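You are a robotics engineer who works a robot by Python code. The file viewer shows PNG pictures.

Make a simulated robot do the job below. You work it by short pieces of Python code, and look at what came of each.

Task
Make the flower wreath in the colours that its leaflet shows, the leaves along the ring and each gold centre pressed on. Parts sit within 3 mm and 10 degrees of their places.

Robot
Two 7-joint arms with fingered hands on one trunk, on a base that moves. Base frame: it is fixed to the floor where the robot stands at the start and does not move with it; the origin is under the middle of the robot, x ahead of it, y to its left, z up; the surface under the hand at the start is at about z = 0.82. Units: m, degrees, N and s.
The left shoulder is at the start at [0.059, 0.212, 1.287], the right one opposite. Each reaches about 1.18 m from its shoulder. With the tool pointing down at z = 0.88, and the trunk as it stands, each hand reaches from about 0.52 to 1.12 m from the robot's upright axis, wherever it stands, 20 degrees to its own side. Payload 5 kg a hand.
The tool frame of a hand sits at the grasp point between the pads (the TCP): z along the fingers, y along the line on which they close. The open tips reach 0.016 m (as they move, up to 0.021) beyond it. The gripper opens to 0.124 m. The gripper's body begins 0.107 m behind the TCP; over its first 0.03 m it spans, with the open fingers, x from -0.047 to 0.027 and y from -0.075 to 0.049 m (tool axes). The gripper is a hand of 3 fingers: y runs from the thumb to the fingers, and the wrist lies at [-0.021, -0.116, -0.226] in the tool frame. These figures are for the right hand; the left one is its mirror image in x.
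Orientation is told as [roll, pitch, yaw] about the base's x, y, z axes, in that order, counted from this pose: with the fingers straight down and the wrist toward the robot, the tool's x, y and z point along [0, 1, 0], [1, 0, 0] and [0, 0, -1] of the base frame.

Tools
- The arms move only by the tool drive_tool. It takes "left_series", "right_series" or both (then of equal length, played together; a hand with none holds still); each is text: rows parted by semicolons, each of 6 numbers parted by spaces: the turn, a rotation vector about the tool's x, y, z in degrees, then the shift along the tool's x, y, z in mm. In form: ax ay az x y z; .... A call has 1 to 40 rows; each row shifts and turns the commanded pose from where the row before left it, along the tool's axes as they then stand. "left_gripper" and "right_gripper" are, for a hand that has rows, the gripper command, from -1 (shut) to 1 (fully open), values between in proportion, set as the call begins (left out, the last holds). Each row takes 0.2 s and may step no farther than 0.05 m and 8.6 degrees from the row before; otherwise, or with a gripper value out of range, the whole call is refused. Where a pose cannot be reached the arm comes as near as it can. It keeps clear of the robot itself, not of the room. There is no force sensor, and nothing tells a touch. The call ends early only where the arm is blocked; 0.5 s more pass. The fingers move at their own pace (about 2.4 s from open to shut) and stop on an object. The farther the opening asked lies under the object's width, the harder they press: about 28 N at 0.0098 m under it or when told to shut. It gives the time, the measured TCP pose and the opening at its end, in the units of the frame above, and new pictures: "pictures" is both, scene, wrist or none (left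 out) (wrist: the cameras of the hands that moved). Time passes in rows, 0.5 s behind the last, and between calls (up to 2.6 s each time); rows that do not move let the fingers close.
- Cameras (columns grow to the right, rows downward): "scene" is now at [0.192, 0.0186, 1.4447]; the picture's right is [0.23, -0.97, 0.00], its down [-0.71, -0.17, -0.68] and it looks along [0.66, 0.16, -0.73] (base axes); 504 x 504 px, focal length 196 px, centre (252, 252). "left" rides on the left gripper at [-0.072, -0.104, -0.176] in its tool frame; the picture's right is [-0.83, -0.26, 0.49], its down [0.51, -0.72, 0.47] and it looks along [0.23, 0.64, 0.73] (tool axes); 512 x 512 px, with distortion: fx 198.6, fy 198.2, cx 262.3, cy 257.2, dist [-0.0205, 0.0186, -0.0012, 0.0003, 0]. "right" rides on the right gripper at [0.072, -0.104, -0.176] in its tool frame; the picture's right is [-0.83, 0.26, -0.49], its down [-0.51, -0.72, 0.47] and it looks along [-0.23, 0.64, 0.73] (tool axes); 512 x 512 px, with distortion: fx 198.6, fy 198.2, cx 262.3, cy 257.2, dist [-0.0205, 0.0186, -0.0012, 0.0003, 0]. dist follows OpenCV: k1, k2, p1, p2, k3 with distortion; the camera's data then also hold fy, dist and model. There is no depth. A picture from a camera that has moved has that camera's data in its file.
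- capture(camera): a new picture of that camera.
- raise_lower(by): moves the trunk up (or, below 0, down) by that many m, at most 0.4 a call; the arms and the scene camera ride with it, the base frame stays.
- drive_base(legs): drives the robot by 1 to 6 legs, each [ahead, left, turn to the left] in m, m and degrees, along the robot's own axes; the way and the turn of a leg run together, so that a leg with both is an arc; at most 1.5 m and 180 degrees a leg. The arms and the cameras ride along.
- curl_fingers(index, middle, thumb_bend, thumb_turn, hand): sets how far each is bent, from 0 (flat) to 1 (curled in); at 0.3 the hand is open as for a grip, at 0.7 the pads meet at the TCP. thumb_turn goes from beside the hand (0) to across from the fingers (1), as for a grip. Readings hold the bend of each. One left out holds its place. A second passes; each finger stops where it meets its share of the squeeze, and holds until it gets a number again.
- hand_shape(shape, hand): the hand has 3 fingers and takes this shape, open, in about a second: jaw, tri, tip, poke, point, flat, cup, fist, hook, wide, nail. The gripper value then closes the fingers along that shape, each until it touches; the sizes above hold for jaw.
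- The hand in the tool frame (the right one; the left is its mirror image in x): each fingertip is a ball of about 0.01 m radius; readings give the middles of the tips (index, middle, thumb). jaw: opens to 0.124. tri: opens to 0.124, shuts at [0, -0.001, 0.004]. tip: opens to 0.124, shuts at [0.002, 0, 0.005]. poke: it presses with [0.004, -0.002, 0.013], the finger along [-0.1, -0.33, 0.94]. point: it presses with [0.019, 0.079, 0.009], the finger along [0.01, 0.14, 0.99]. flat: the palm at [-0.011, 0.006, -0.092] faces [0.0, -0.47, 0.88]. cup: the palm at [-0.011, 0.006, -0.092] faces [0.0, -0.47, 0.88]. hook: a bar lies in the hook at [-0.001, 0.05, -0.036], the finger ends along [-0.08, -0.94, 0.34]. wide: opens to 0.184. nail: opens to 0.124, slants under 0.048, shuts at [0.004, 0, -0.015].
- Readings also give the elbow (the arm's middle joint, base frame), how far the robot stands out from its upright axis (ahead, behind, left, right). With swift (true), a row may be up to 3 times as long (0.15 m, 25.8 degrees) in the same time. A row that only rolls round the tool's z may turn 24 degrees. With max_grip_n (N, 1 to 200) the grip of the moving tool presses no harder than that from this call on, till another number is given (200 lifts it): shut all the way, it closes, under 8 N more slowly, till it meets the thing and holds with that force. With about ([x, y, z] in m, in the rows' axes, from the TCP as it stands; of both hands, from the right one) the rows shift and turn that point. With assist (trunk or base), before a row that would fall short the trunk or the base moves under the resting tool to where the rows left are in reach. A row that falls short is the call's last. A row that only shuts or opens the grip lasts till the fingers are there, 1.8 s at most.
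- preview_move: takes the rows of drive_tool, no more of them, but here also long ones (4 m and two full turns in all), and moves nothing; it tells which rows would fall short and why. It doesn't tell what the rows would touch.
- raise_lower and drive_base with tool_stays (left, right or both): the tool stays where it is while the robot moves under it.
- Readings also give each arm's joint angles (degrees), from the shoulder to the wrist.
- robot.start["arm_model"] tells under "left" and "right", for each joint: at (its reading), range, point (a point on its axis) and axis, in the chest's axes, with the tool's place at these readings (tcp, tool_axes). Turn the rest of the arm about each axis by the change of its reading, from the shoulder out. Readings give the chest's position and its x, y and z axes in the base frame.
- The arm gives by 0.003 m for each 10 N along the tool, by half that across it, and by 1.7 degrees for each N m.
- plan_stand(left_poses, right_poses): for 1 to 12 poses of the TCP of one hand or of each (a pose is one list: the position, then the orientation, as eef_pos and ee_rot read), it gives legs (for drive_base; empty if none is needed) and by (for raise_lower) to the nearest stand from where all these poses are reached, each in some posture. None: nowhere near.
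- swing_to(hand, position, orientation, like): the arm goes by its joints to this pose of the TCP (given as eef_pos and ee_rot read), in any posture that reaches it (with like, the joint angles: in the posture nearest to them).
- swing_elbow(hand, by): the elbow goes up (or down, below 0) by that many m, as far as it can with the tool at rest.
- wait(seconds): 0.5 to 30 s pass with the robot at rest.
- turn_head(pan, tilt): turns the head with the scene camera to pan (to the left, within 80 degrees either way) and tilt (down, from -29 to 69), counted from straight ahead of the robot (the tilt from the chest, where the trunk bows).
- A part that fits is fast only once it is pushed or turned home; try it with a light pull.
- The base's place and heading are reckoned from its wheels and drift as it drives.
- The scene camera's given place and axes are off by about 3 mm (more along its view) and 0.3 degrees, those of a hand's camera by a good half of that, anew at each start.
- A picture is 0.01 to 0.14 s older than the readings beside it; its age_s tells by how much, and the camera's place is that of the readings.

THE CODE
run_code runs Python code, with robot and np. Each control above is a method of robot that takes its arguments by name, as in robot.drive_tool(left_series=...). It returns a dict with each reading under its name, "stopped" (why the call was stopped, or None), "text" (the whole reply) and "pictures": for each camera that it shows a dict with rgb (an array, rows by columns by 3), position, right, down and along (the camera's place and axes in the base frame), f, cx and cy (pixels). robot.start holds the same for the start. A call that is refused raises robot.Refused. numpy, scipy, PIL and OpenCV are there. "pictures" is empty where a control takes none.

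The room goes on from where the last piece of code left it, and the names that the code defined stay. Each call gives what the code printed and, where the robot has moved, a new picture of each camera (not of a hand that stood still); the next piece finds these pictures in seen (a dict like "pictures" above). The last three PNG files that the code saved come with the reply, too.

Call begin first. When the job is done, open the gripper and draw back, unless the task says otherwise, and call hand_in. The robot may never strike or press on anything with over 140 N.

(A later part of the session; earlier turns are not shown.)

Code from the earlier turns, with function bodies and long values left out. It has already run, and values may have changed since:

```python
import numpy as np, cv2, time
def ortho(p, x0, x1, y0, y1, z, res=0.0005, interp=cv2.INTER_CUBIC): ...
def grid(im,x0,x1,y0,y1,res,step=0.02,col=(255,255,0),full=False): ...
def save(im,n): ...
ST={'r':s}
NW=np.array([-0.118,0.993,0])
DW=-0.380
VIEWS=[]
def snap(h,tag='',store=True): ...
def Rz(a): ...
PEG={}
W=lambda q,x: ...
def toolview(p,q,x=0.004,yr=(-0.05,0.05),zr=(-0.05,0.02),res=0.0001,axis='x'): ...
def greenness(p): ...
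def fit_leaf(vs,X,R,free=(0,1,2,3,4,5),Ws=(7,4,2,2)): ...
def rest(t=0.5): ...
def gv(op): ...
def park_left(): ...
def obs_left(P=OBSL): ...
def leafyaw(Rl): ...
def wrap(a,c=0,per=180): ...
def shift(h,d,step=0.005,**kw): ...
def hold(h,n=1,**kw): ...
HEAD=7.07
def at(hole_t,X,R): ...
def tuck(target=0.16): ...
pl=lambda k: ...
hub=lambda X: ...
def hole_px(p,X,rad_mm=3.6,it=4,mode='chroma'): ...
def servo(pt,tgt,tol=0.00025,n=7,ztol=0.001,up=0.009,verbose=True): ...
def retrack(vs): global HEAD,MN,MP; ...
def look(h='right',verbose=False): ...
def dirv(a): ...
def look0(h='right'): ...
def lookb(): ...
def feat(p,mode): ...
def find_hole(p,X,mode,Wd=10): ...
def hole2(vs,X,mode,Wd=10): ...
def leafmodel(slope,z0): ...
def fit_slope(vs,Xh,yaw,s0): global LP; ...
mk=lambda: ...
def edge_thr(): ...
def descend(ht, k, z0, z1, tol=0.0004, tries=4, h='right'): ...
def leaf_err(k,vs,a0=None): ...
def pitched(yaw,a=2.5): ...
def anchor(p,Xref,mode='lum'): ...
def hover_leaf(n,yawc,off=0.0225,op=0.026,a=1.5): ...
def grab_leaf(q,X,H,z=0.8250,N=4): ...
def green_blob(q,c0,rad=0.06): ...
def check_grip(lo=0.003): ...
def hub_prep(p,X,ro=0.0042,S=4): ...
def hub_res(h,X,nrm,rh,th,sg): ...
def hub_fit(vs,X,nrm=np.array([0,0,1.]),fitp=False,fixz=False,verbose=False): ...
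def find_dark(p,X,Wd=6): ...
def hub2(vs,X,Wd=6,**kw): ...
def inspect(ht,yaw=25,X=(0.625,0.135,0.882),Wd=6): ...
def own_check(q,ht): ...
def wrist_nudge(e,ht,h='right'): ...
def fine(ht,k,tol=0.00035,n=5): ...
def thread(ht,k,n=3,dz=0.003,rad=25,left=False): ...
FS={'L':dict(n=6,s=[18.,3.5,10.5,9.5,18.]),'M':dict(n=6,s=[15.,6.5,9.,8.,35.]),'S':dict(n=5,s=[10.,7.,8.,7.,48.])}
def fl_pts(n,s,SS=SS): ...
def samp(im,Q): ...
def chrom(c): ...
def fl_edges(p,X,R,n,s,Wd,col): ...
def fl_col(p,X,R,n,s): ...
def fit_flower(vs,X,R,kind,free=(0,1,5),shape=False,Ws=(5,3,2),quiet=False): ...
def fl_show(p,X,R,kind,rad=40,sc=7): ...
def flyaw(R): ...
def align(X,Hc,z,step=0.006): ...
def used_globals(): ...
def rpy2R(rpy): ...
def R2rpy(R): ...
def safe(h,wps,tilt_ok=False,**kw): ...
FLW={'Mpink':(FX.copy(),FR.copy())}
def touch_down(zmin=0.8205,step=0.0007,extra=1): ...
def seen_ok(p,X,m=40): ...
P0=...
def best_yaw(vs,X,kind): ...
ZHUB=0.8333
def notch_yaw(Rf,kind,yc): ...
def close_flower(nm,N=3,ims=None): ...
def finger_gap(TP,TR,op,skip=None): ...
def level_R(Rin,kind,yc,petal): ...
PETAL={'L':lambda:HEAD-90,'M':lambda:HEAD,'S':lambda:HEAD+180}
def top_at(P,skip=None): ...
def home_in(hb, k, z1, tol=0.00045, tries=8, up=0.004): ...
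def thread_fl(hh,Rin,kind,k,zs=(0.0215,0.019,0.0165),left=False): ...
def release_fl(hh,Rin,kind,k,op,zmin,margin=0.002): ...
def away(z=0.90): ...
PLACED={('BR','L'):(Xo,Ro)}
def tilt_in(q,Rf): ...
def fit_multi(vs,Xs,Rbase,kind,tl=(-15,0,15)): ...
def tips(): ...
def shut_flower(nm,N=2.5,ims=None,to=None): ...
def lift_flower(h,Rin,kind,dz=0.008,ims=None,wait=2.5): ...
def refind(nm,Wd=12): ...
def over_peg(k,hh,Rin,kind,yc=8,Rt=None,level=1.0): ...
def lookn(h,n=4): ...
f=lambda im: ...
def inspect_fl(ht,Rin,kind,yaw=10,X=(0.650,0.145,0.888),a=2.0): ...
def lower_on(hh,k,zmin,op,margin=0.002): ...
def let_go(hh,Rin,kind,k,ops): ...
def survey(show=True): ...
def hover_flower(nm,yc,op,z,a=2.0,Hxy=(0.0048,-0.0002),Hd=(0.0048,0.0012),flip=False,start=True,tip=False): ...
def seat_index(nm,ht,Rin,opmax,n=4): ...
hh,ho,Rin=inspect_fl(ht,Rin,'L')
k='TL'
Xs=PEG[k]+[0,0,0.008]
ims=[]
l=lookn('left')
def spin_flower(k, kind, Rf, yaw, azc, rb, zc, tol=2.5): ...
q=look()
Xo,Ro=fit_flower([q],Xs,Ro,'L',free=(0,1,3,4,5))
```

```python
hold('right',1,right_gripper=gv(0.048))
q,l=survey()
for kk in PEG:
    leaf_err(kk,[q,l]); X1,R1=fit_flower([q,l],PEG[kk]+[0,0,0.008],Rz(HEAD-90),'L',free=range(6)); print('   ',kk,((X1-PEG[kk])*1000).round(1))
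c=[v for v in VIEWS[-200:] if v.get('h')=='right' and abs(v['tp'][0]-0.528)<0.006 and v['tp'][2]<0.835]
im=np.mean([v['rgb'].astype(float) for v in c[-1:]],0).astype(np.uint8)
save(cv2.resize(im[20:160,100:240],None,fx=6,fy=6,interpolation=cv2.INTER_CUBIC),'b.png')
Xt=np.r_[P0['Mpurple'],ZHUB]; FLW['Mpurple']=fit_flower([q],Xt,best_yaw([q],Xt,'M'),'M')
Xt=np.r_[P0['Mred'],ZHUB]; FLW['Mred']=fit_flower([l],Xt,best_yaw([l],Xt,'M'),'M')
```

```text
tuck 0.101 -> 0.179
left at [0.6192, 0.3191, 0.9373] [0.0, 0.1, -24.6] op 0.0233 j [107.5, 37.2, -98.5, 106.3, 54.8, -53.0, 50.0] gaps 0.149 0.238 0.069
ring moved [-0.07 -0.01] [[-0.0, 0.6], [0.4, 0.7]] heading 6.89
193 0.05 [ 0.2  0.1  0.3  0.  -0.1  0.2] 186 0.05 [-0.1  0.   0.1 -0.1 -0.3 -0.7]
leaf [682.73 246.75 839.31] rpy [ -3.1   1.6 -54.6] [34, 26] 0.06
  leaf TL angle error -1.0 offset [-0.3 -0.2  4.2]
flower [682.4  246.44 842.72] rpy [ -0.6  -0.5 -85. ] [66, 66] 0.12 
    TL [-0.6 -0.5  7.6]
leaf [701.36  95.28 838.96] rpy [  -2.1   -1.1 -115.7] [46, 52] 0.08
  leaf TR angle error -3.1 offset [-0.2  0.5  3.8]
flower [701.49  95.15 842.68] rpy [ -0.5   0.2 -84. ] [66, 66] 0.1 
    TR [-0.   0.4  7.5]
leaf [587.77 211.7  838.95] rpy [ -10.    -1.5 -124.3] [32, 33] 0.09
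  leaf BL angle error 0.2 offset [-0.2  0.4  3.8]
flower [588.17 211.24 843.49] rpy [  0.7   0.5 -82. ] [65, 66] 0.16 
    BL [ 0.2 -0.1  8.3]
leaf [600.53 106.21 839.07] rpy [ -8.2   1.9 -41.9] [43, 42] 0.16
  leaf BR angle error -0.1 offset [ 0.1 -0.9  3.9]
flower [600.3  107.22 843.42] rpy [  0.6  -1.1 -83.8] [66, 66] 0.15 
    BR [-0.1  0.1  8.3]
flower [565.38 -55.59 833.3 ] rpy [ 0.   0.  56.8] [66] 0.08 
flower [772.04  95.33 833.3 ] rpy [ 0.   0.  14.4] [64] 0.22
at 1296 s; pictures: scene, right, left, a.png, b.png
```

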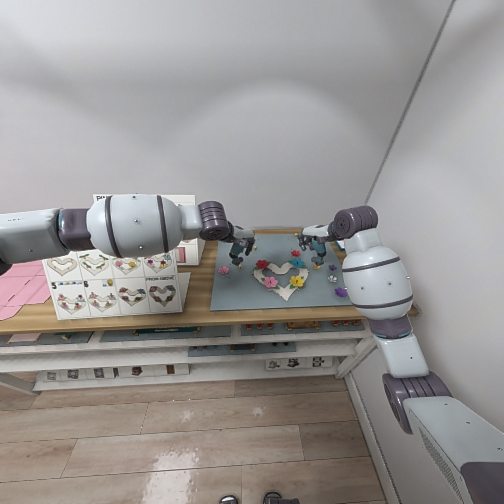

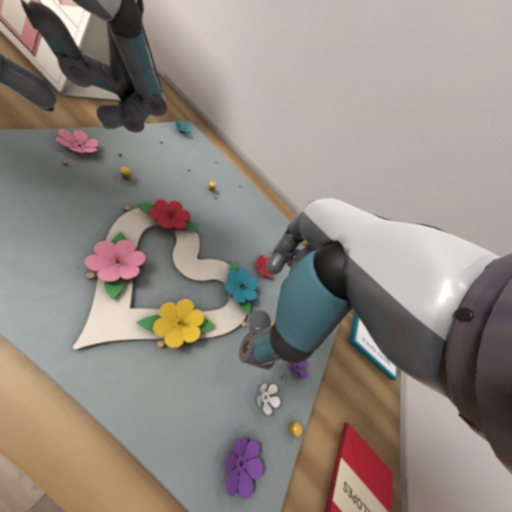

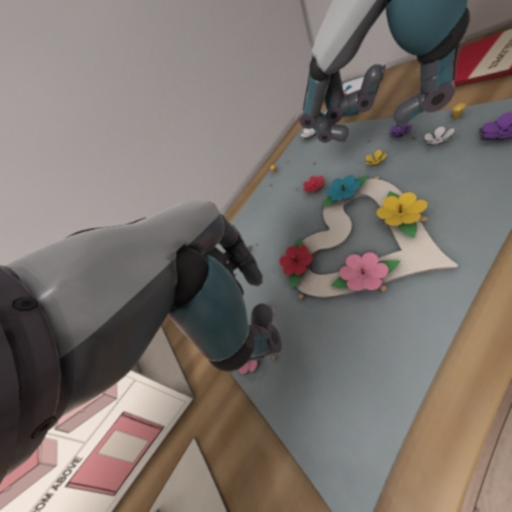

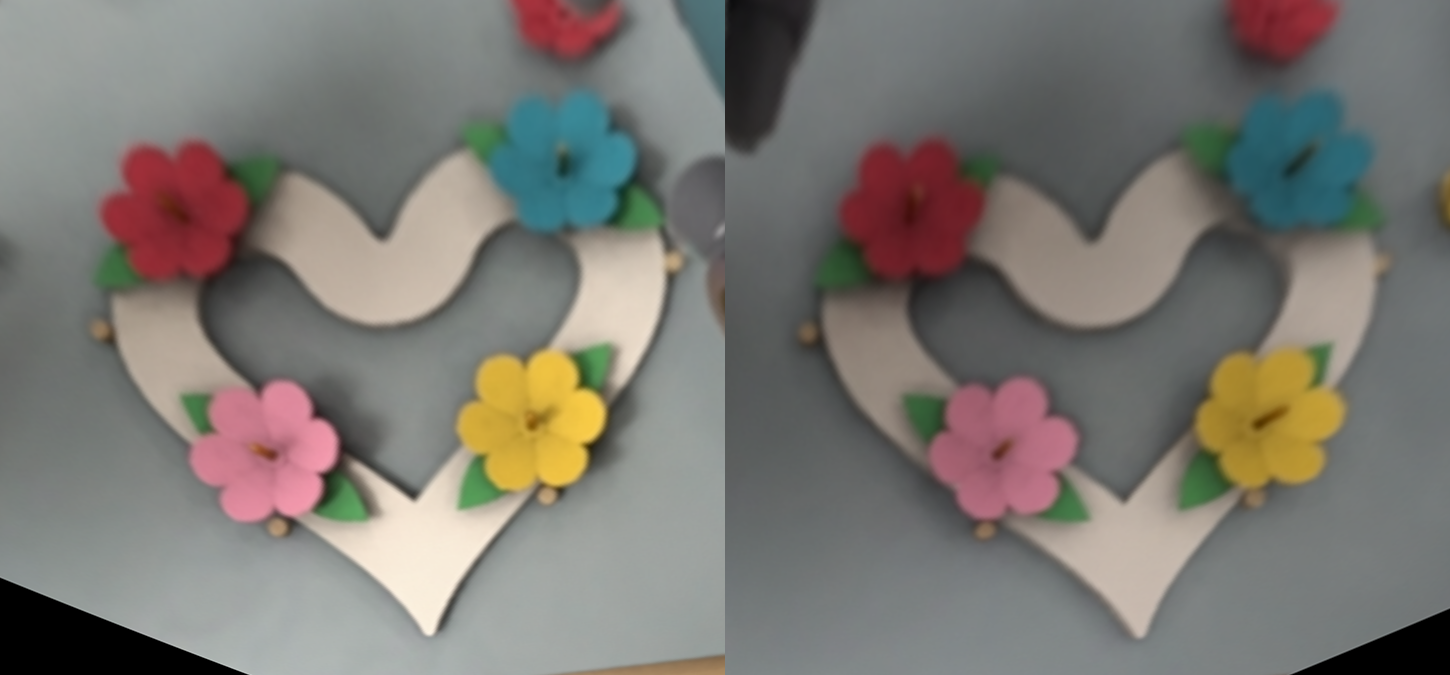

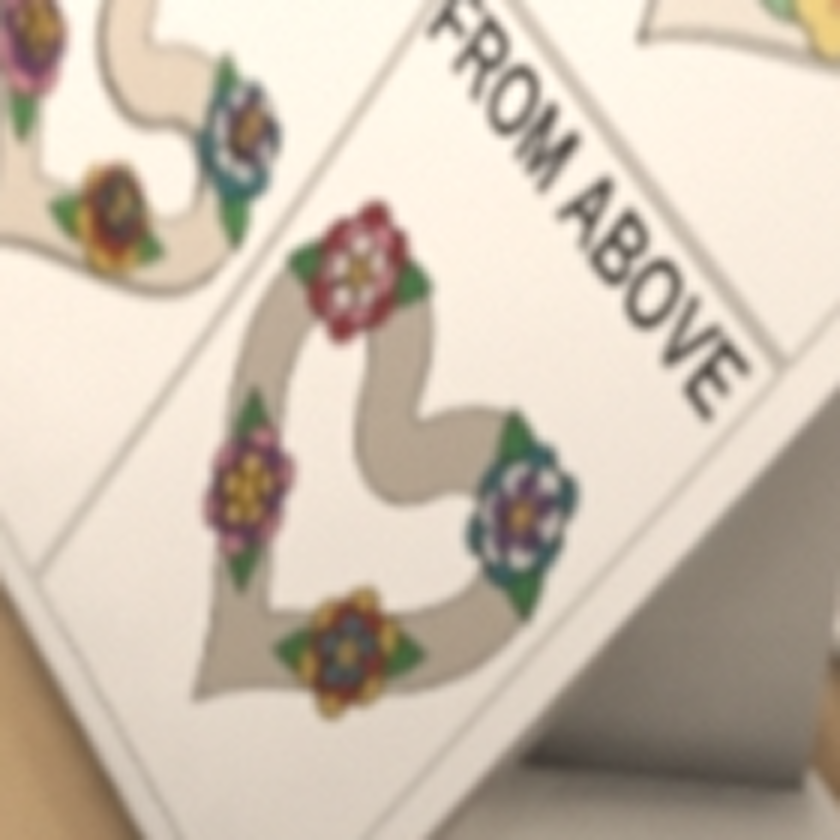

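```python
q,ims=hover_flower('Mred',44,0.046,0.8295,Hxy=(0.0048,0.0008),Hd=(0.0048,0.0008))
ht,Rin,t=shut_flower('Mred',N=3,ims=ims,to=0.029)
def lift_flower(h,Rin,kind,dz=0.008,ims=None,wait=2.5):
    shift('right',[0,0,dz],0.003); rest(wait); qc=lookb(); print('up',tips().round(1).tolist(),ST['r']['right_opening'],ST['r']['right_eef_pos'])
    Xc,Rc=fit_flower([qc],W(qc,h),qc['TR']@Rin,kind,free=(0,1,3,4,5)); h2=qc['TR'].T@(Xc-qc['TP']); print((h2*1000).round(1),tilt_in(qc,Rc))
    if ims is not None: ims.append(fl_show(qc,Xc,Rc,kind,55,5)); save(np.hstack(ims[-3:]),'a.png')
    if np.linalg.norm(h2-h)>0.0035: raise RuntimeError('flower shifted in hand')
    return h2,qc['TR'].T@Rc
if np.abs(t).max()<11:
    ht,Rin=lift_flower(ht,Rin,'M',dz=0.005,ims=ims)
    ht,Rin=lift_flower(ht,Rin,'M',dz=0.004,ims=ims,wait=4)
```

```text
right at [0.7757, 0.0932, 0.8839] [-0.1, -1.7, 44.0] op 0.0475 j [59.9, 21.0, -11.1, 81.4, 43.8, -80.4, -26.7] gaps 0.168 0.084 0.39
flower [772.64  94.25 833.3 ] rpy [ 0.   0.  14.6] [52] 0.18 
flower [772.74  94.34 833.3 ] rpy [ 0.   0.  14.8] [53] 0.15 
137 hub [ 4.7  1.  14.3] z 0.8475 dyaw 0.1 | 138 hub [4.9 1.4 7.2] z 0.8405 dyaw 0.7 | 135 hub [4.1 0.5 4.4] z 0.8377 dyaw 0.6 | 129 hub [5.6 0.6 2.5] z 0.8357 dyaw 0.4 | 134 hub [ 4.4  0.7 -0.2] z 0.8331 dyaw 0.2 | 135 hub [ 4.9  0.1 -3.8] z 0.8295 dyaw 0.1 | 
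tilt [0.6 2.3] [[2.5, 33.2, -14.9], [1.5, -34.3, -17.5]]
shut [[3.8, 25.6, -15.1], [3.2, -28.7, -17.1]] 0.0337
flower [773.06  93.71 833.3 ] rpy [-1.4  2.3 16.3] [43] 0.11 
hub in tool [ 4.  -0.8 -3.2] leans to index / to +x [2.7 0.2]
up [[4.1, 22.7, -13.4], [3.1, -27.2, -15.3]] 0.0294 [0.7765, 0.0903, 0.8336]
flower [770.01  92.24 837.36] rpy [ 0.1  0.4 17.1] [43] 0.09 
[ 5.3 -2.7 -3.3] [ 0.3 -0.3]
up [[3.9, 24.1, -14.1], [3.1, -27.2, -15.3]] 0.0289 [0.7749, 0.0894, 0.8361]
flower [769.96  92.37 840.73] rpy [ 0.1  1.2 16.7] [42] 0.07 
[ 5.4 -2.8 -3.3] [ 1.1 -0.7]
at 1320 s; pictures: scene, right, a.png
```

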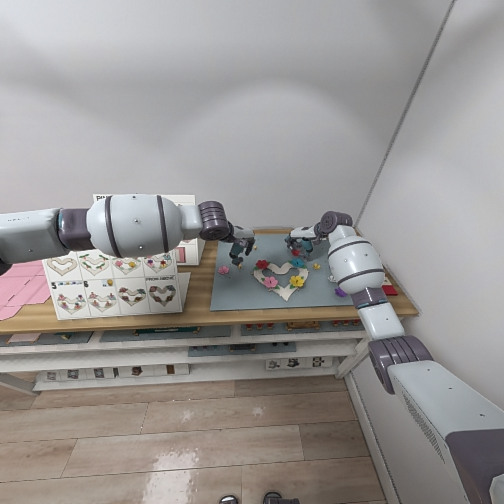

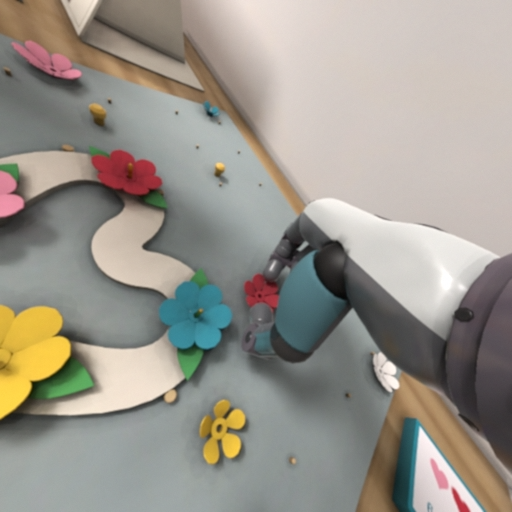

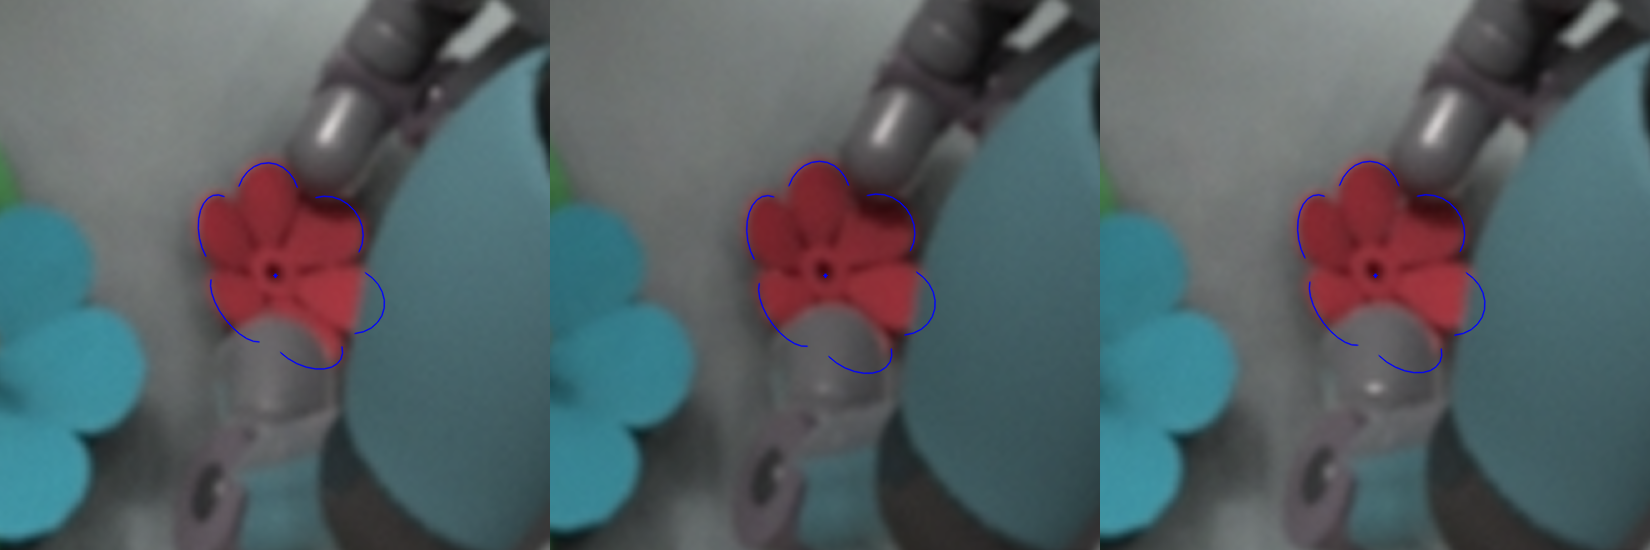

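```python
ht=ht+np.array([-0.32,0.5,0.8])*0.003
hh,ho,Rin=inspect_fl(ht,Rin,'M',yaw=25)
k='BR'
q,ok=over_peg(k,hh,Rin,'M',yc=37,level=0.7)
if ok: q=thread_fl(hh,Rin,'M',k,zs=(0.0235,0.0205,0.018),left=True)
```

```text
left at [0.6394, 0.2802, 0.9003] [0.0, 0.2, -24.6] op 0.0233 j [104.8, 31.3, -99.5, 100.3, 52.0, -51.5, 51.8] gaps 0.19 0.201 0.059
flower [650.29 145.15 887.49] rpy [-0.6  0.9 -2.2] [41, 50] 0.1 
hub [650.69 145.39 887.04] rms 1.3  [[-25.0, 91.0, 55.0], [-19.0, 19.0, 43.0]]
144 149 0.05 0.06 hole in tool [4.06 0.44 0.77] outline [ 4.01 -0.01  0.3 ]
flower [650.17 145.19 887.6 ] rpy [-0.6  1.  -2.1] [42, 49] 0.08 
hub [650.65 145.37 887.09] rms 1.4  [[-26.0, 94.0, 57.0], [-20.0, 20.0, 43.0]]
144 146 0.05 0.05 hole in tool [4.07 0.4  0.72] outline [ 4.1  -0.1   0.19]
opening 0.0289
hand [ 0.1 -2.8 34. ] finger gap at hub 20/17/14: [10.0, 7.0, 4.0]
right at [0.5994, 0.1031, 0.8827] [0.0, -2.8, 33.8] op 0.0289 j [38.8, 23.2, -7.2, 114.5, 35.0, -85.6, -6.4] gaps 0.148 0.119 0.356
  hole seen vs model [-0.04  0.37  0.  ] 0.0289
[[-0.6, 0.7, 30.8], [0.5, -0.2, 29.9], [0.0, -0.2, 28.8], [-0.1, -0.1, 27.8], [-0.2, 0.3, 26.2], [-0.2, 0.3, 25.3], [-0.1, 0.3, 24.2]]
model-peg [ 0.15 -0.33 23.44] outline-model [-0.1  -0.15  0.  ] 0.0289
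model-peg [ 0.26  0.38 20.52] outline-model [-0.09 -0.17  0.  ] 0.0289
model-peg [ 0.9 -0.6 17.9] outline-model [-0.12 -0.15  0.  ] 0.0288
at 1349 s; pictures: scene, right, left, a.png
```

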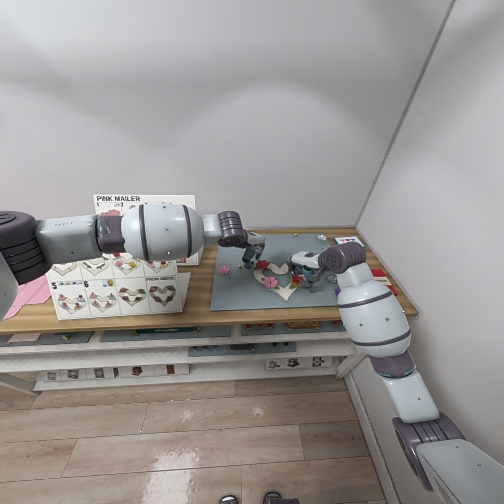

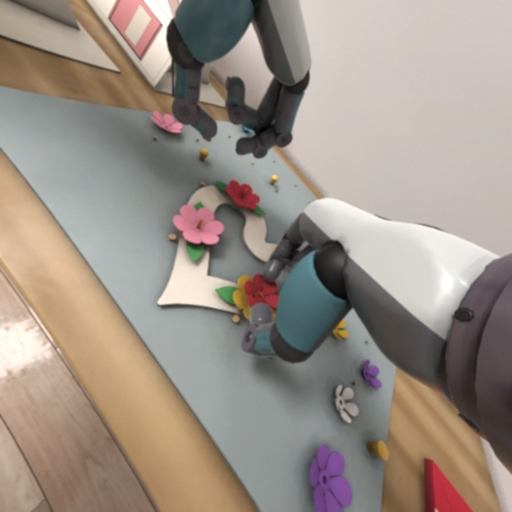

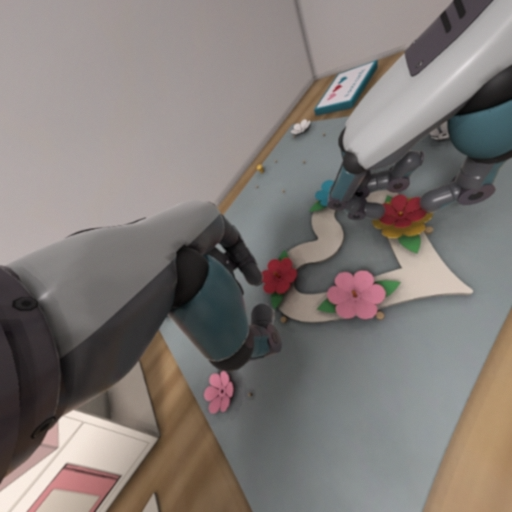

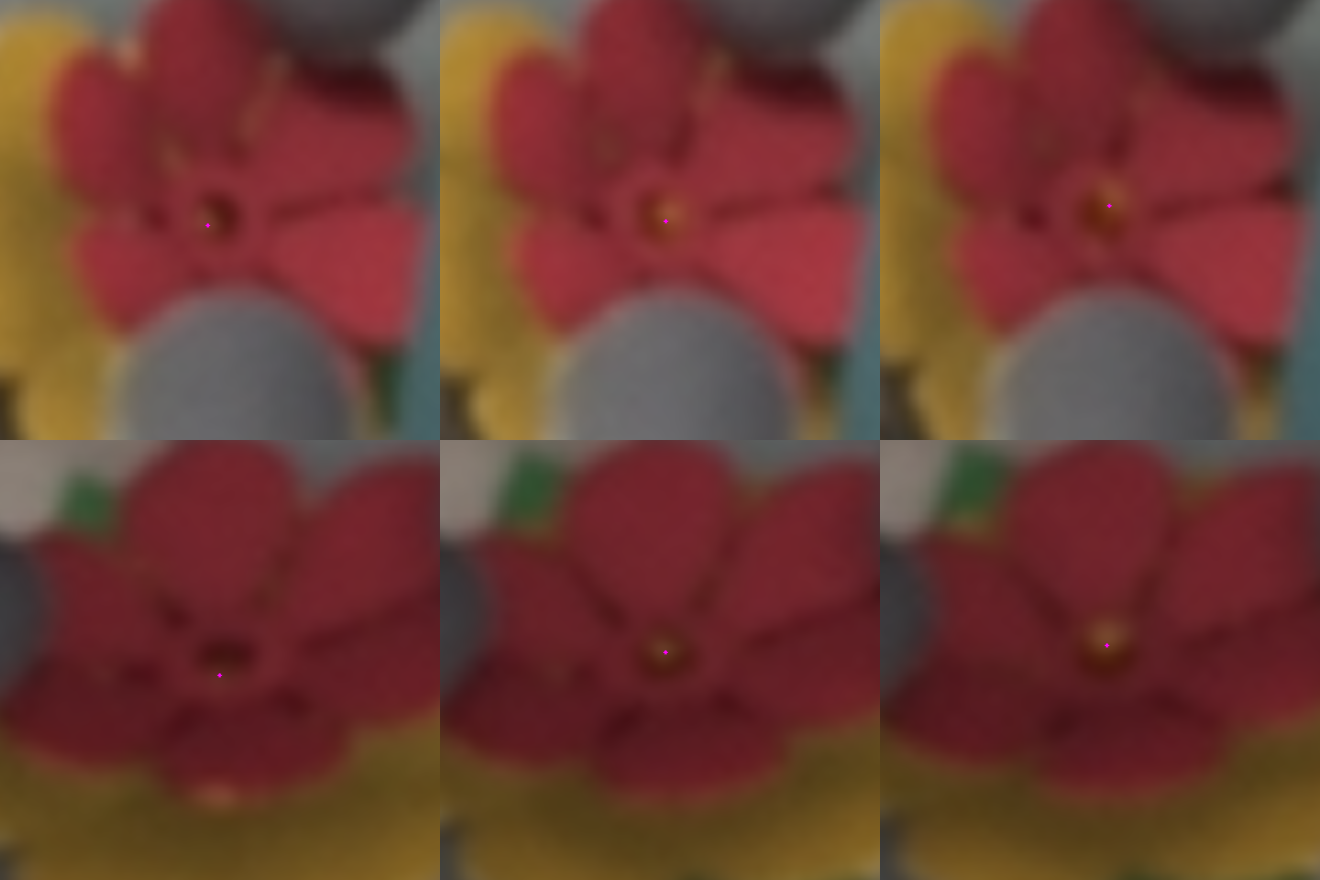

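```python
lower_on(hh,k,0.0140,0.047)
free=let_go(hh,Rin,'M',k,(0.040,0.047))
q=lookn('right'); l=lookn('left'); Xo,Ro=fit_flower([q,l],PEG[k]+[0,0,0.012],Rz(HEAD),'M',free=range(6)); print(((Xo-PEG[k])*1000).round(1))
```

```text
release at [ 0.1  0.2 13.5] finger gap 3.6
flower [600.41 106.69 847.14] rpy [ 0.6 -0.4  9.1] [49] 0.12 
op 0.0393 seat offset [-0.  -0.5  0. ] tilt 0.7 ring dx [ 0.2 -1.   1.2  0.5 -0.7  1.5]
flower [600.62 106.69 847.14] rpy [-2.4  0.4  7.5] [56] 0.18 
op 0.0475 seat offset [ 0.2 -0.5  0. ] tilt 2.4 ring dx [ 0.2 -1.   1.1  0.6 -0.7  1.4]
free
flower [600.9  106.67 846.77] rpy [ 0.3 -0.1  8.6] [56, 66] 0.17 
[ 0.5 -0.5 11.6]
at 1355 s; pictures: scene, right, b.png
```

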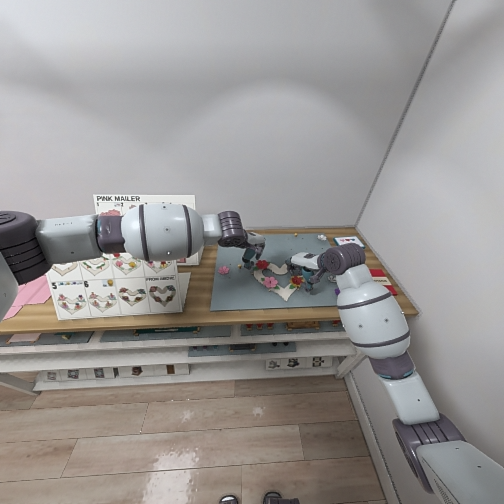

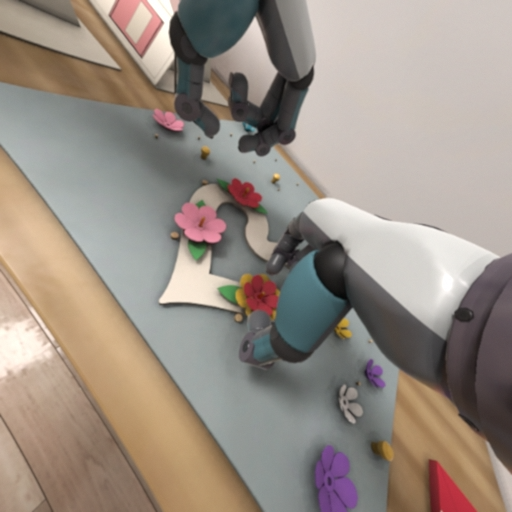

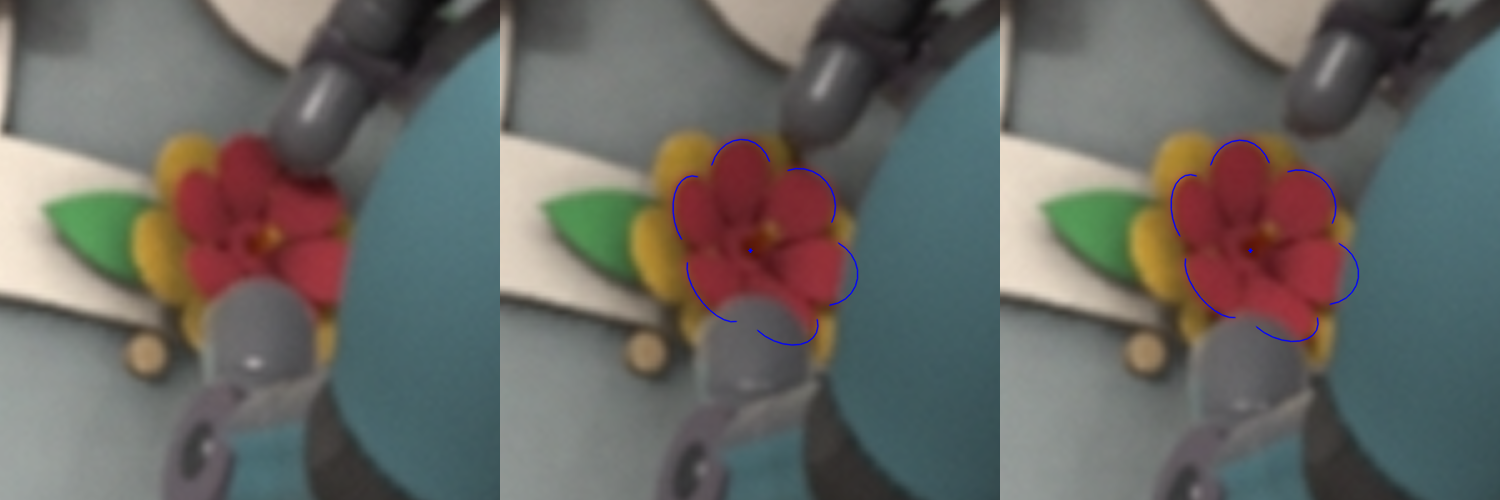

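```python
away()
safe('right',[([0.76,0.02,0.905],[0,0,20]),([0.885,-0.05,0.90],[0,0,15])]); rest(0.6)
FLW['Mwhite']=(np.r_[P0['Mwhite'],ZHUB],Rz(0)); q=refind('Mwhite',8)
o=ortho(q,0.78,1.0,-0.2,0.08,0.832,res=0.0003); save(grid(o,0.78,1.0,-0.2,0.08,0.0003),'b.png'); save(fl_show(q,*FLW['Mwhite'],'M',40,8),'a.png')
```

```text
right at [0.8832, -0.0488, 0.8982] [-0.2, 0.1, 15.1] op 0.0474 j [69.8, 22.4, -7.3, 62.5, 29.3, -72.9, -12.4] gaps 0.155 0.115 0.53
flower [904.13 -50.63 833.3 ] rpy [ 0.   0.  45.3] [55] 0.11
at 1362 s; pictures: scene, right, b.png, a.png
```

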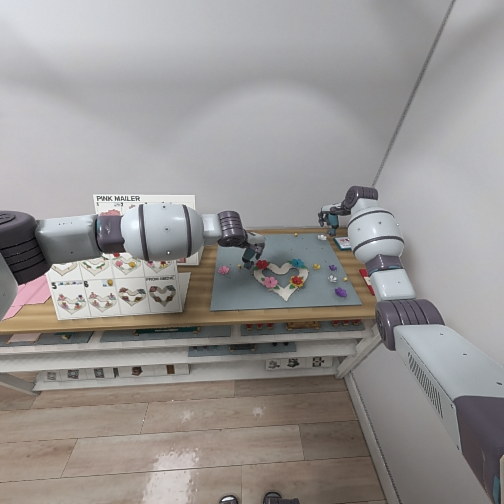

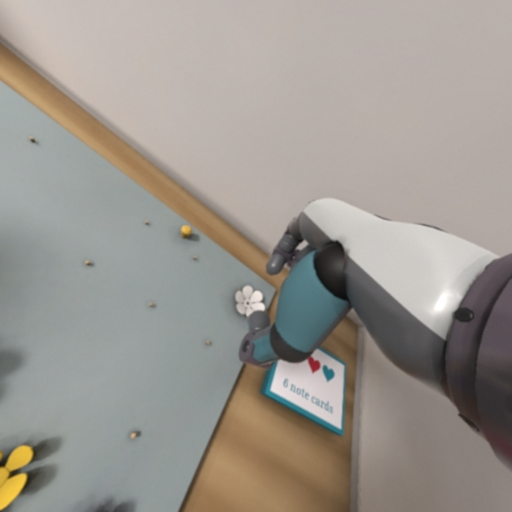

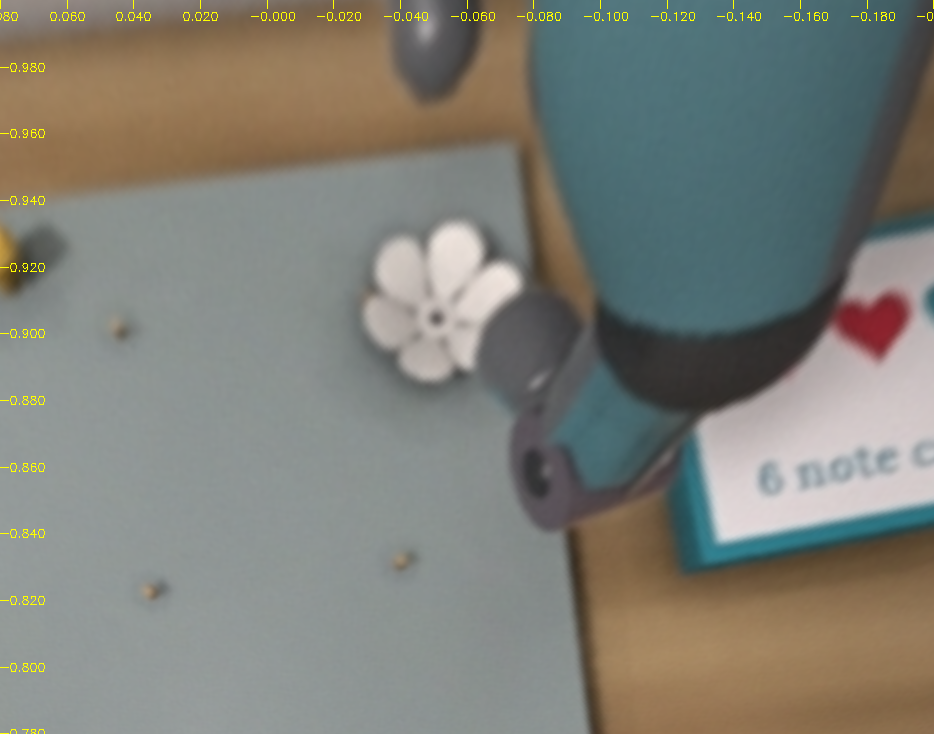

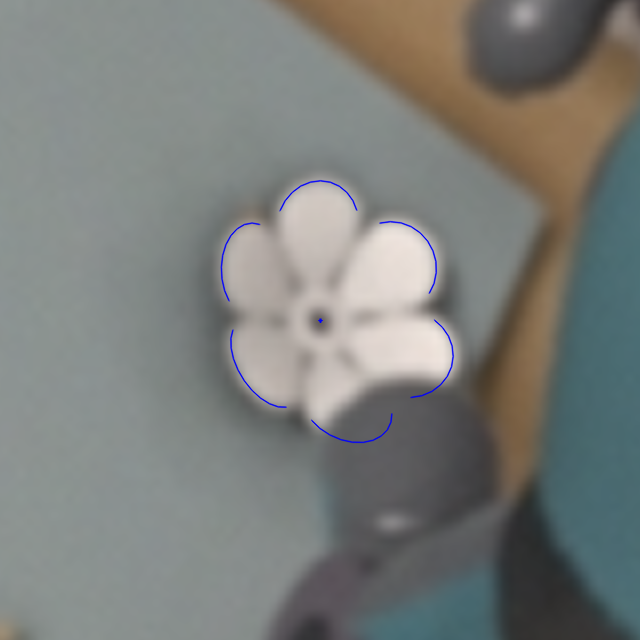

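```python
q,ims=hover_flower('Mwhite',15,0.046,0.8292,Hxy=(0.0048,0.0008),Hd=(0.0048,0.0008))
ht,Rin,t=shut_flower('Mwhite',N=3,ims=ims,to=0.029)
if np.abs(t).max()<11:
    ht,Rin=lift_flower(ht,Rin,'M',dz=0.005,ims=ims)
    ht,Rin=lift_flower(ht,Rin,'M',dz=0.004,ims=ims,wait=4)
```

```text
right at [0.9031, -0.0555, 0.8847] [-0.2, -2.2, 15.1] op 0.0474 j [70.9, 21.9, -6.9, 57.7, 30.1, -67.8, -15.0] gaps 0.159 0.114 0.531
flower [903.98 -51.67 833.3 ] rpy [ 0.   0.  45.1] [52] 0.15 
flower [902.86 -51.09 833.3 ] rpy [ 0.   0.  45.3] [54] 0.14 
0 hub [ 5.1  0.2 14. ] z 0.8473 dyaw -0.2 | 0 hub [4.4 1.3 9.5] z 0.8428 dyaw -0.1 | 0 hub [5.  0.3 3.1] z 0.8364 dyaw 0.0 | 0 hub [5.  0.3 3.1] z 0.8364 dyaw 0.1 | 0 hub [ 4.8  0.9 -0.6] z 0.8327 dyaw 0.3 | 0 hub [ 5.1  0.7 -5.2] z 0.8281 dyaw 0.3 | 
tilt [-0.8  1.1] [[3.1, 33.2, -14.4], [3.7, -34.0, -16.8]]
shut [[4.6, 24.7, -15.0], [3.7, -27.8, -16.6]] 0.0332
flower [902.52 -52.11 833.3 ] rpy [ 0.8  4.8 45.7] [49] 0.09 
hub in tool [ 4.5 -0.3 -3.8] leans to index / to +x [4.6 1.8]
up [[4.3, 24.2, -14.8], [2.6, -26.8, -15.9]] 0.03 [0.9062, -0.057, 0.8323]
flower [901.67 -52.59 836.09] rpy [-3.1  0.9 47.1] [42] 0.09 
[ 5.5 -2.3 -3.9] [-0.9  3.1]
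up [[4.3, 24.2, -14.8], [2.6, -26.8, -15.9]] 0.03 [0.905, -0.0563, 0.8359]
flower [901.05 -51.31 840.13] rpy [-3.1  1.  46.8] [42] 0.06 
[ 5.5 -2.3 -3.9] [-0.8  3.1]
at 1384 s; pictures: scene, right, a.png
```

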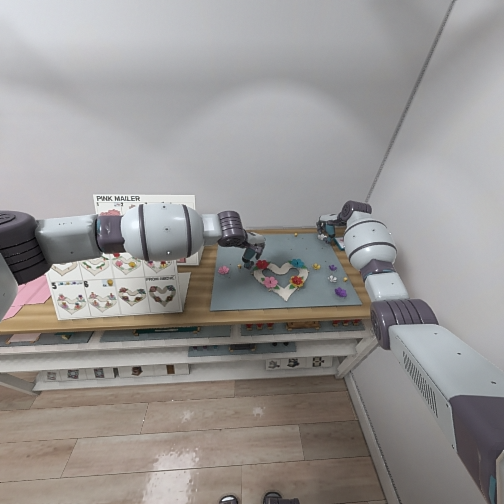

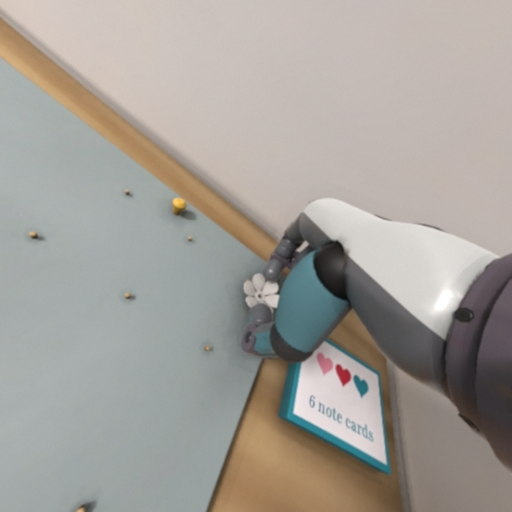

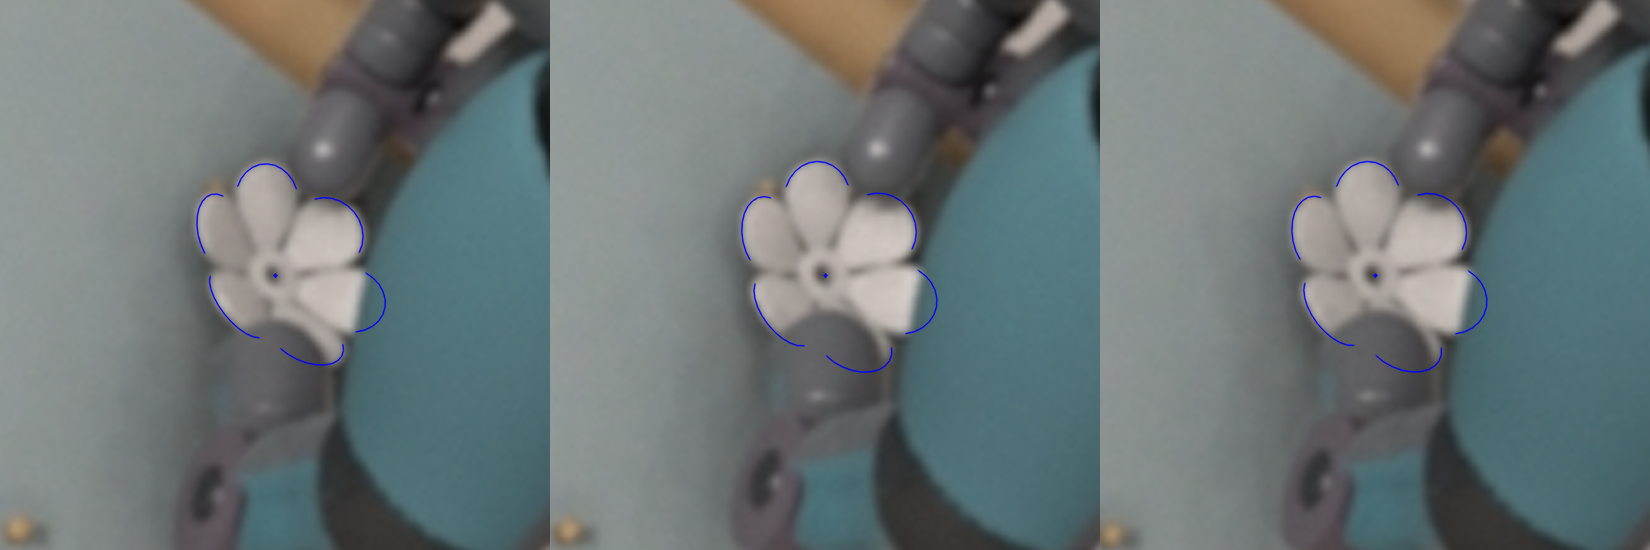

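```python
ht=ht+np.array([-0.32,0.5,0.8])*0.004
hh,ho,Rin=inspect_fl(ht,Rin,'M',yaw=25)
k='TR'
q,ok=over_peg(k,hh,Rin,'M',yc=37,level=0.7)
if ok: q=thread_fl(hh,Rin,'M',k,zs=(0.0235,0.0205,0.018),left=True)
```

```text
flower [649.31 143.52 887.09] rpy [-4.1  2.  56.3] [25, 32] 0.1 
hub [648.93 143.99 887.27] rms 1.2  [[-69.0, -9.0, 124.0], [-47.0, -50.0, 108.0]]
164 153 0.08 0.07 hole in tool [ 4.86  0.32 -0.44] outline [ 4.28  0.46 -0.25]
flower [649.29 143.5  887.08] rpy [-4.   1.9 56.4] [25, 32] 0.11 
hub [648.93 144.01 887.28] rms 1.3  [[-70.0, -9.0, 126.0], [-47.0, -48.0, 105.0]]
164 152 0.08 0.07 hole in tool [ 4.88  0.33 -0.45] outline [ 4.27  0.44 -0.25]
opening 0.03
hand [ 3.1 -1.5 35.3] finger gap at hub 20/17/14: [8.6, 5.6, 2.6]
right at [0.7021, 0.0893, 0.8803] [3.1, -1.0, 35.1] op 0.0298 j [50.5, 22.3, -8.3, 95.9, 39.9, -83.5, -13.0] gaps 0.156 0.087 0.384
  !! fit right 187 0.07 [ 0.7  0.7  0.4  0.4 -0.6  3.1]
  hole seen vs model [ 0.04 -0.25  0.  ] 0.0298
  !! fit right 186 0.07 [ 0.6  0.4  0.6  0.3 -0.6  3.1]
[[-0.7, -0.6, 30.8], [-0.8, -0.6, 29.8], [0.2, -0.6, 28.7], [-0.8, 0.4, 27.9], [0.2, 0.5, 26.9], [0.2, 0.5, 25.9], [-0.5, -0.4, 24.3], [0.3, 0.6, 23.3]]
  !! fit right 183 0.07 [-0.3 -0.3  0.6  0.3 -0.5  3.4]
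[[-0.5, -0.3, 27.2], [0.4, -0.2, 25.8], [0.5, -0.2, 24.9], [-0.5, 0.7, 23.8]]
[[0.1, 0.0, 27.2], [0.1, 0.0, 25.8], [0.1, 0.0, 25.8], [0.2, 0.1, 23.9]]
model-peg [-0.11  0.13 23.65] outline-model [ 0.24 -0.3   0.  ] 0.0298
model-peg [-0.14  0.15 21.05] outline-model [ 0.26 -0.28  0.  ] 0.0298
model-peg [-0.24  0.18 18.21] outline-model [ 0.27 -0.31  0.  ] 0.0298
at 1418 s; pictures: scene, right, a.png
```

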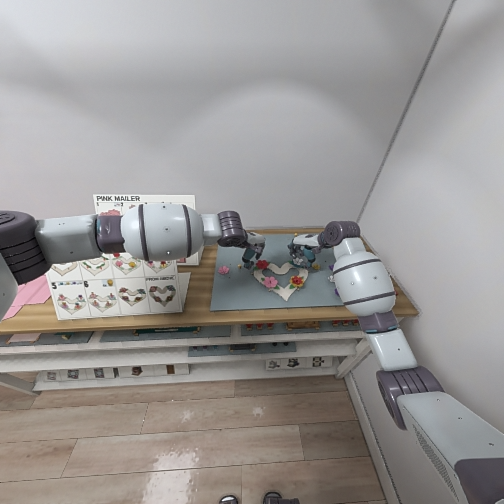

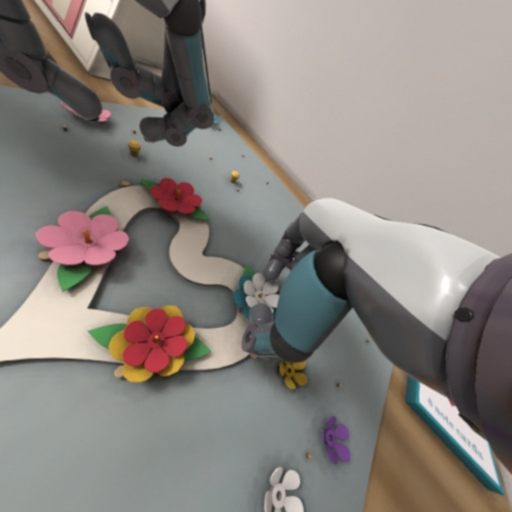

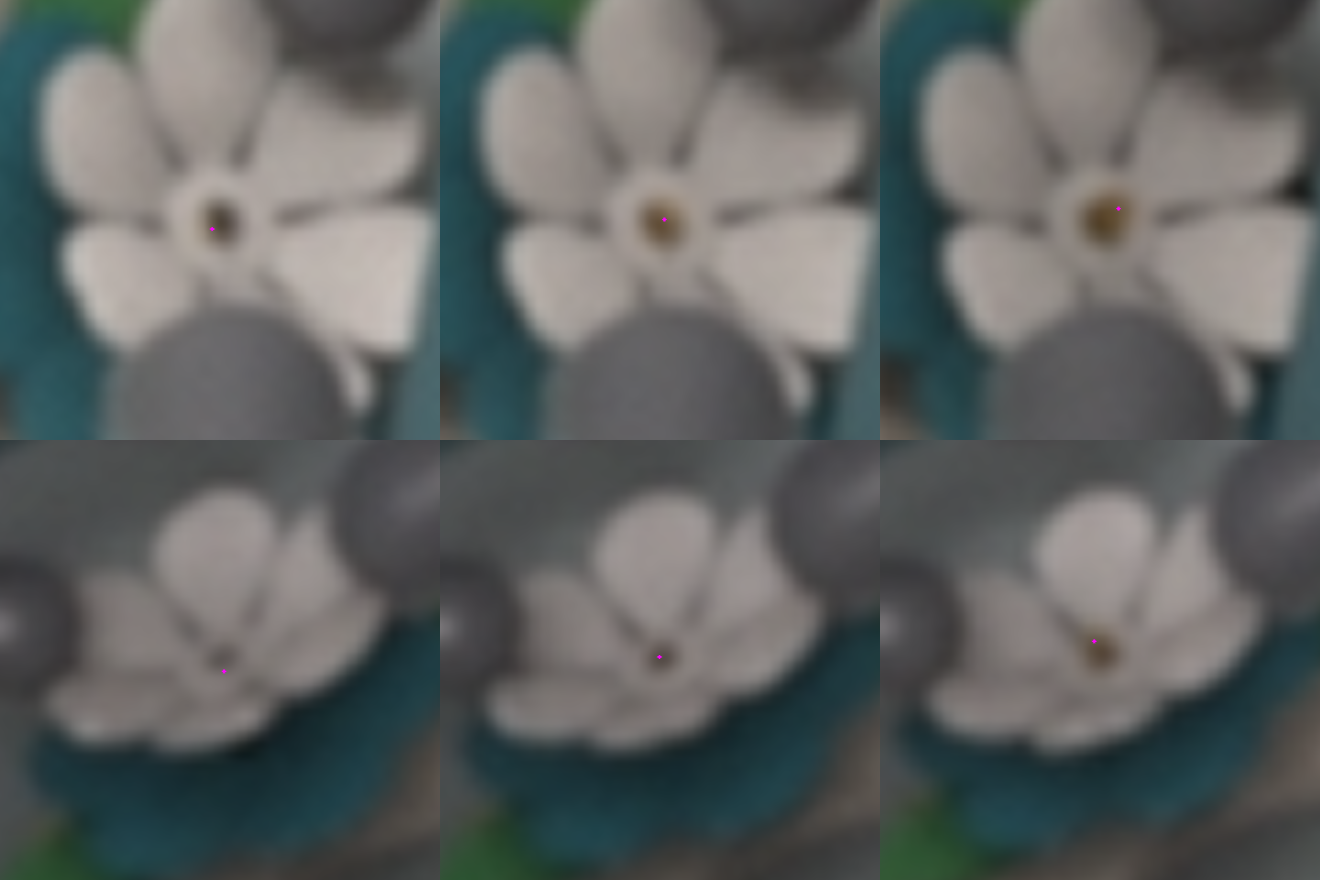

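```python
lower_on(hh,k,0.0140,0.047)
free=let_go(hh,Rin,'M',k,(0.040,0.047))
snap('right'); snap('left'); retrack(VIEWS[-2:])
q=lookn('right'); l=lookn('left'); Xo,Ro=fit_flower([q,l],PEG[k]+[0,0,0.012],Rz(HEAD),'M',free=range(6)); print(((Xo-PEG[k])*1000).round(1))
```

```text
release at [-0.1  0.1 14.7] finger gap 3.1
flower [701.28  95.41 847.14] rpy [-1.9  0.1 68.7] [58] 0.1 
op 0.0399 seat offset [-0.2  0.7  0. ] tilt 1.9 ring dx [-0.   1.3  0.4  0.7 -0.3  1.4]
flower [701.34  95.38 847.14] rpy [-1.9 -0.  68.8] [60] 0.1 
op 0.0466 seat offset [-0.2  0.6  0. ] tilt 1.9 ring dx [ 0.   1.3  0.5  0.7 -0.4  2.2]
free
ring moved [-0.23 -0.16] [[0.1, -1.1], [0.3, -0.5]] heading 6.69
flower [701.3   94.36 847.11] rpy [-1.4 -1.3  8.9] [59, 66] 0.1 
[-0.2  0.7 12. ]
at 1423 s; pictures: scene, right, b.png
```

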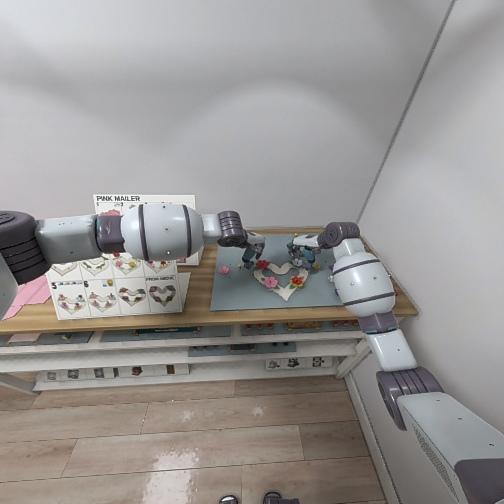

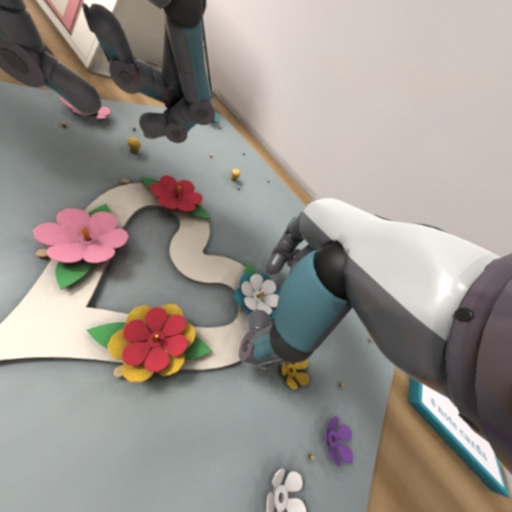

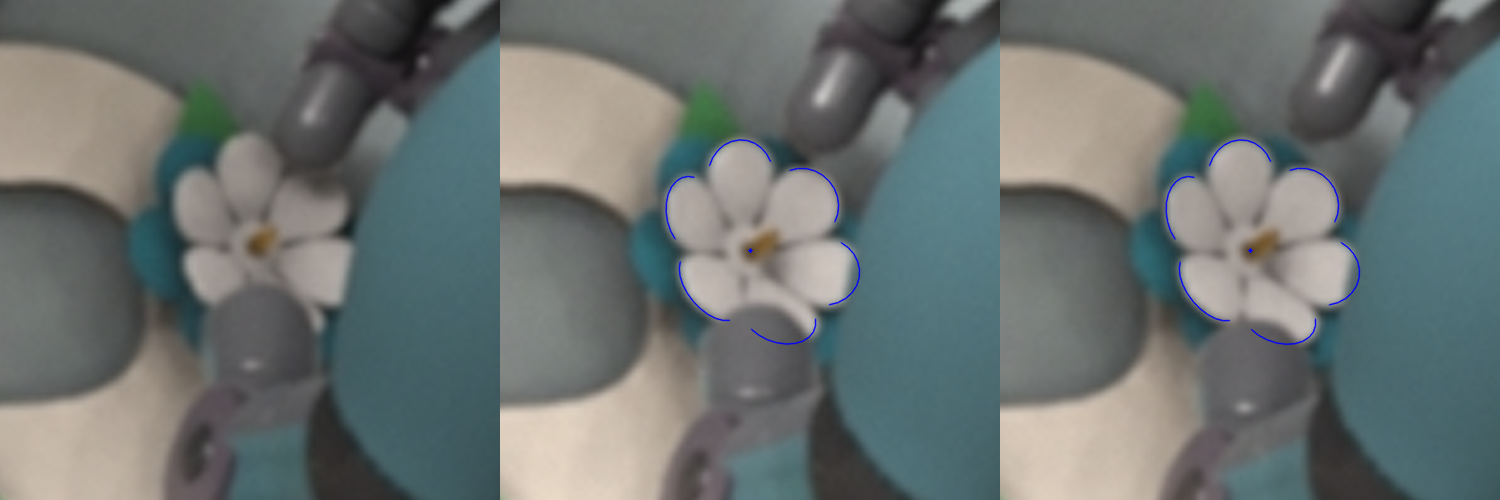

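```python
away(); safe('right',[([0.645,0.135,0.895],pitched(25,0))],quiet=True); rest(0.6)
q=lookn('right'); l=lookn('left')
im=toolview(l,q,x=0.004,yr=(-0.10,0.10),zr=(-0.07,0.02),res=0.0002); save(im,'a.png')
o=ortho(q,0.50,0.74,-0.15,0.06,0.8425,res=0.00025); save(grid(o,0.50,0.74,-0.15,0.06,0.00025),'b.png')
print(NW,DW); print([ (j.get('range')) for j in robot.start['arm_model']['right']['joints']] if 'joints' in robot.start['arm_model']['right'] else robot.start['arm_model']['right'])
```

```text
[-0.118  0.993  0.   ] -0.38
{'at': [68.7, 6.37, -13.37, 106.36, 8.95, -113.48, 15.93], 'range': [[-66.0, 170.0], [-23.0, 147.0], [-147.0, 147.0], [2.0, 144.0], [-164.0, 164.0], [-115.0, 115.0], [-172.0, 172.0]], 'point': [[0.02, -0.128, 0.0], [0.02, -0.2117, 0.0], [0.1529, -0.2277, -0.0518], [0.4765, -0.2566, -0.1405], [0.5265, -0.2225, -0.0078], [0.5569, -0.1469, 0.2812], [0.6044, -0.1469, 0.2534]], 'axis': [[0.0, -1.0, 0.0], [-0.3632, 0.0, -0.9317], [0.9259, -0.1109, -0.361], [-0.0166, -0.9669, 0.2546], [0.1012, 0.2517, 0.9625], [0.1384, -0.9616, 0.2369], [0.8633, -0.0001, -0.5048]], 'slides': [False, False, False, False, False, False, False], 'tcp': [0.7507, -0.1256, 0.1178], 'tool_axes': [[0.0001, 1.0, 0.0], [0.9226, -0.0001, 0.3857], [0.3857, 0.0, -0.9226]]}
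at 1426 s; pictures: scene, right, a.png, b.png
```

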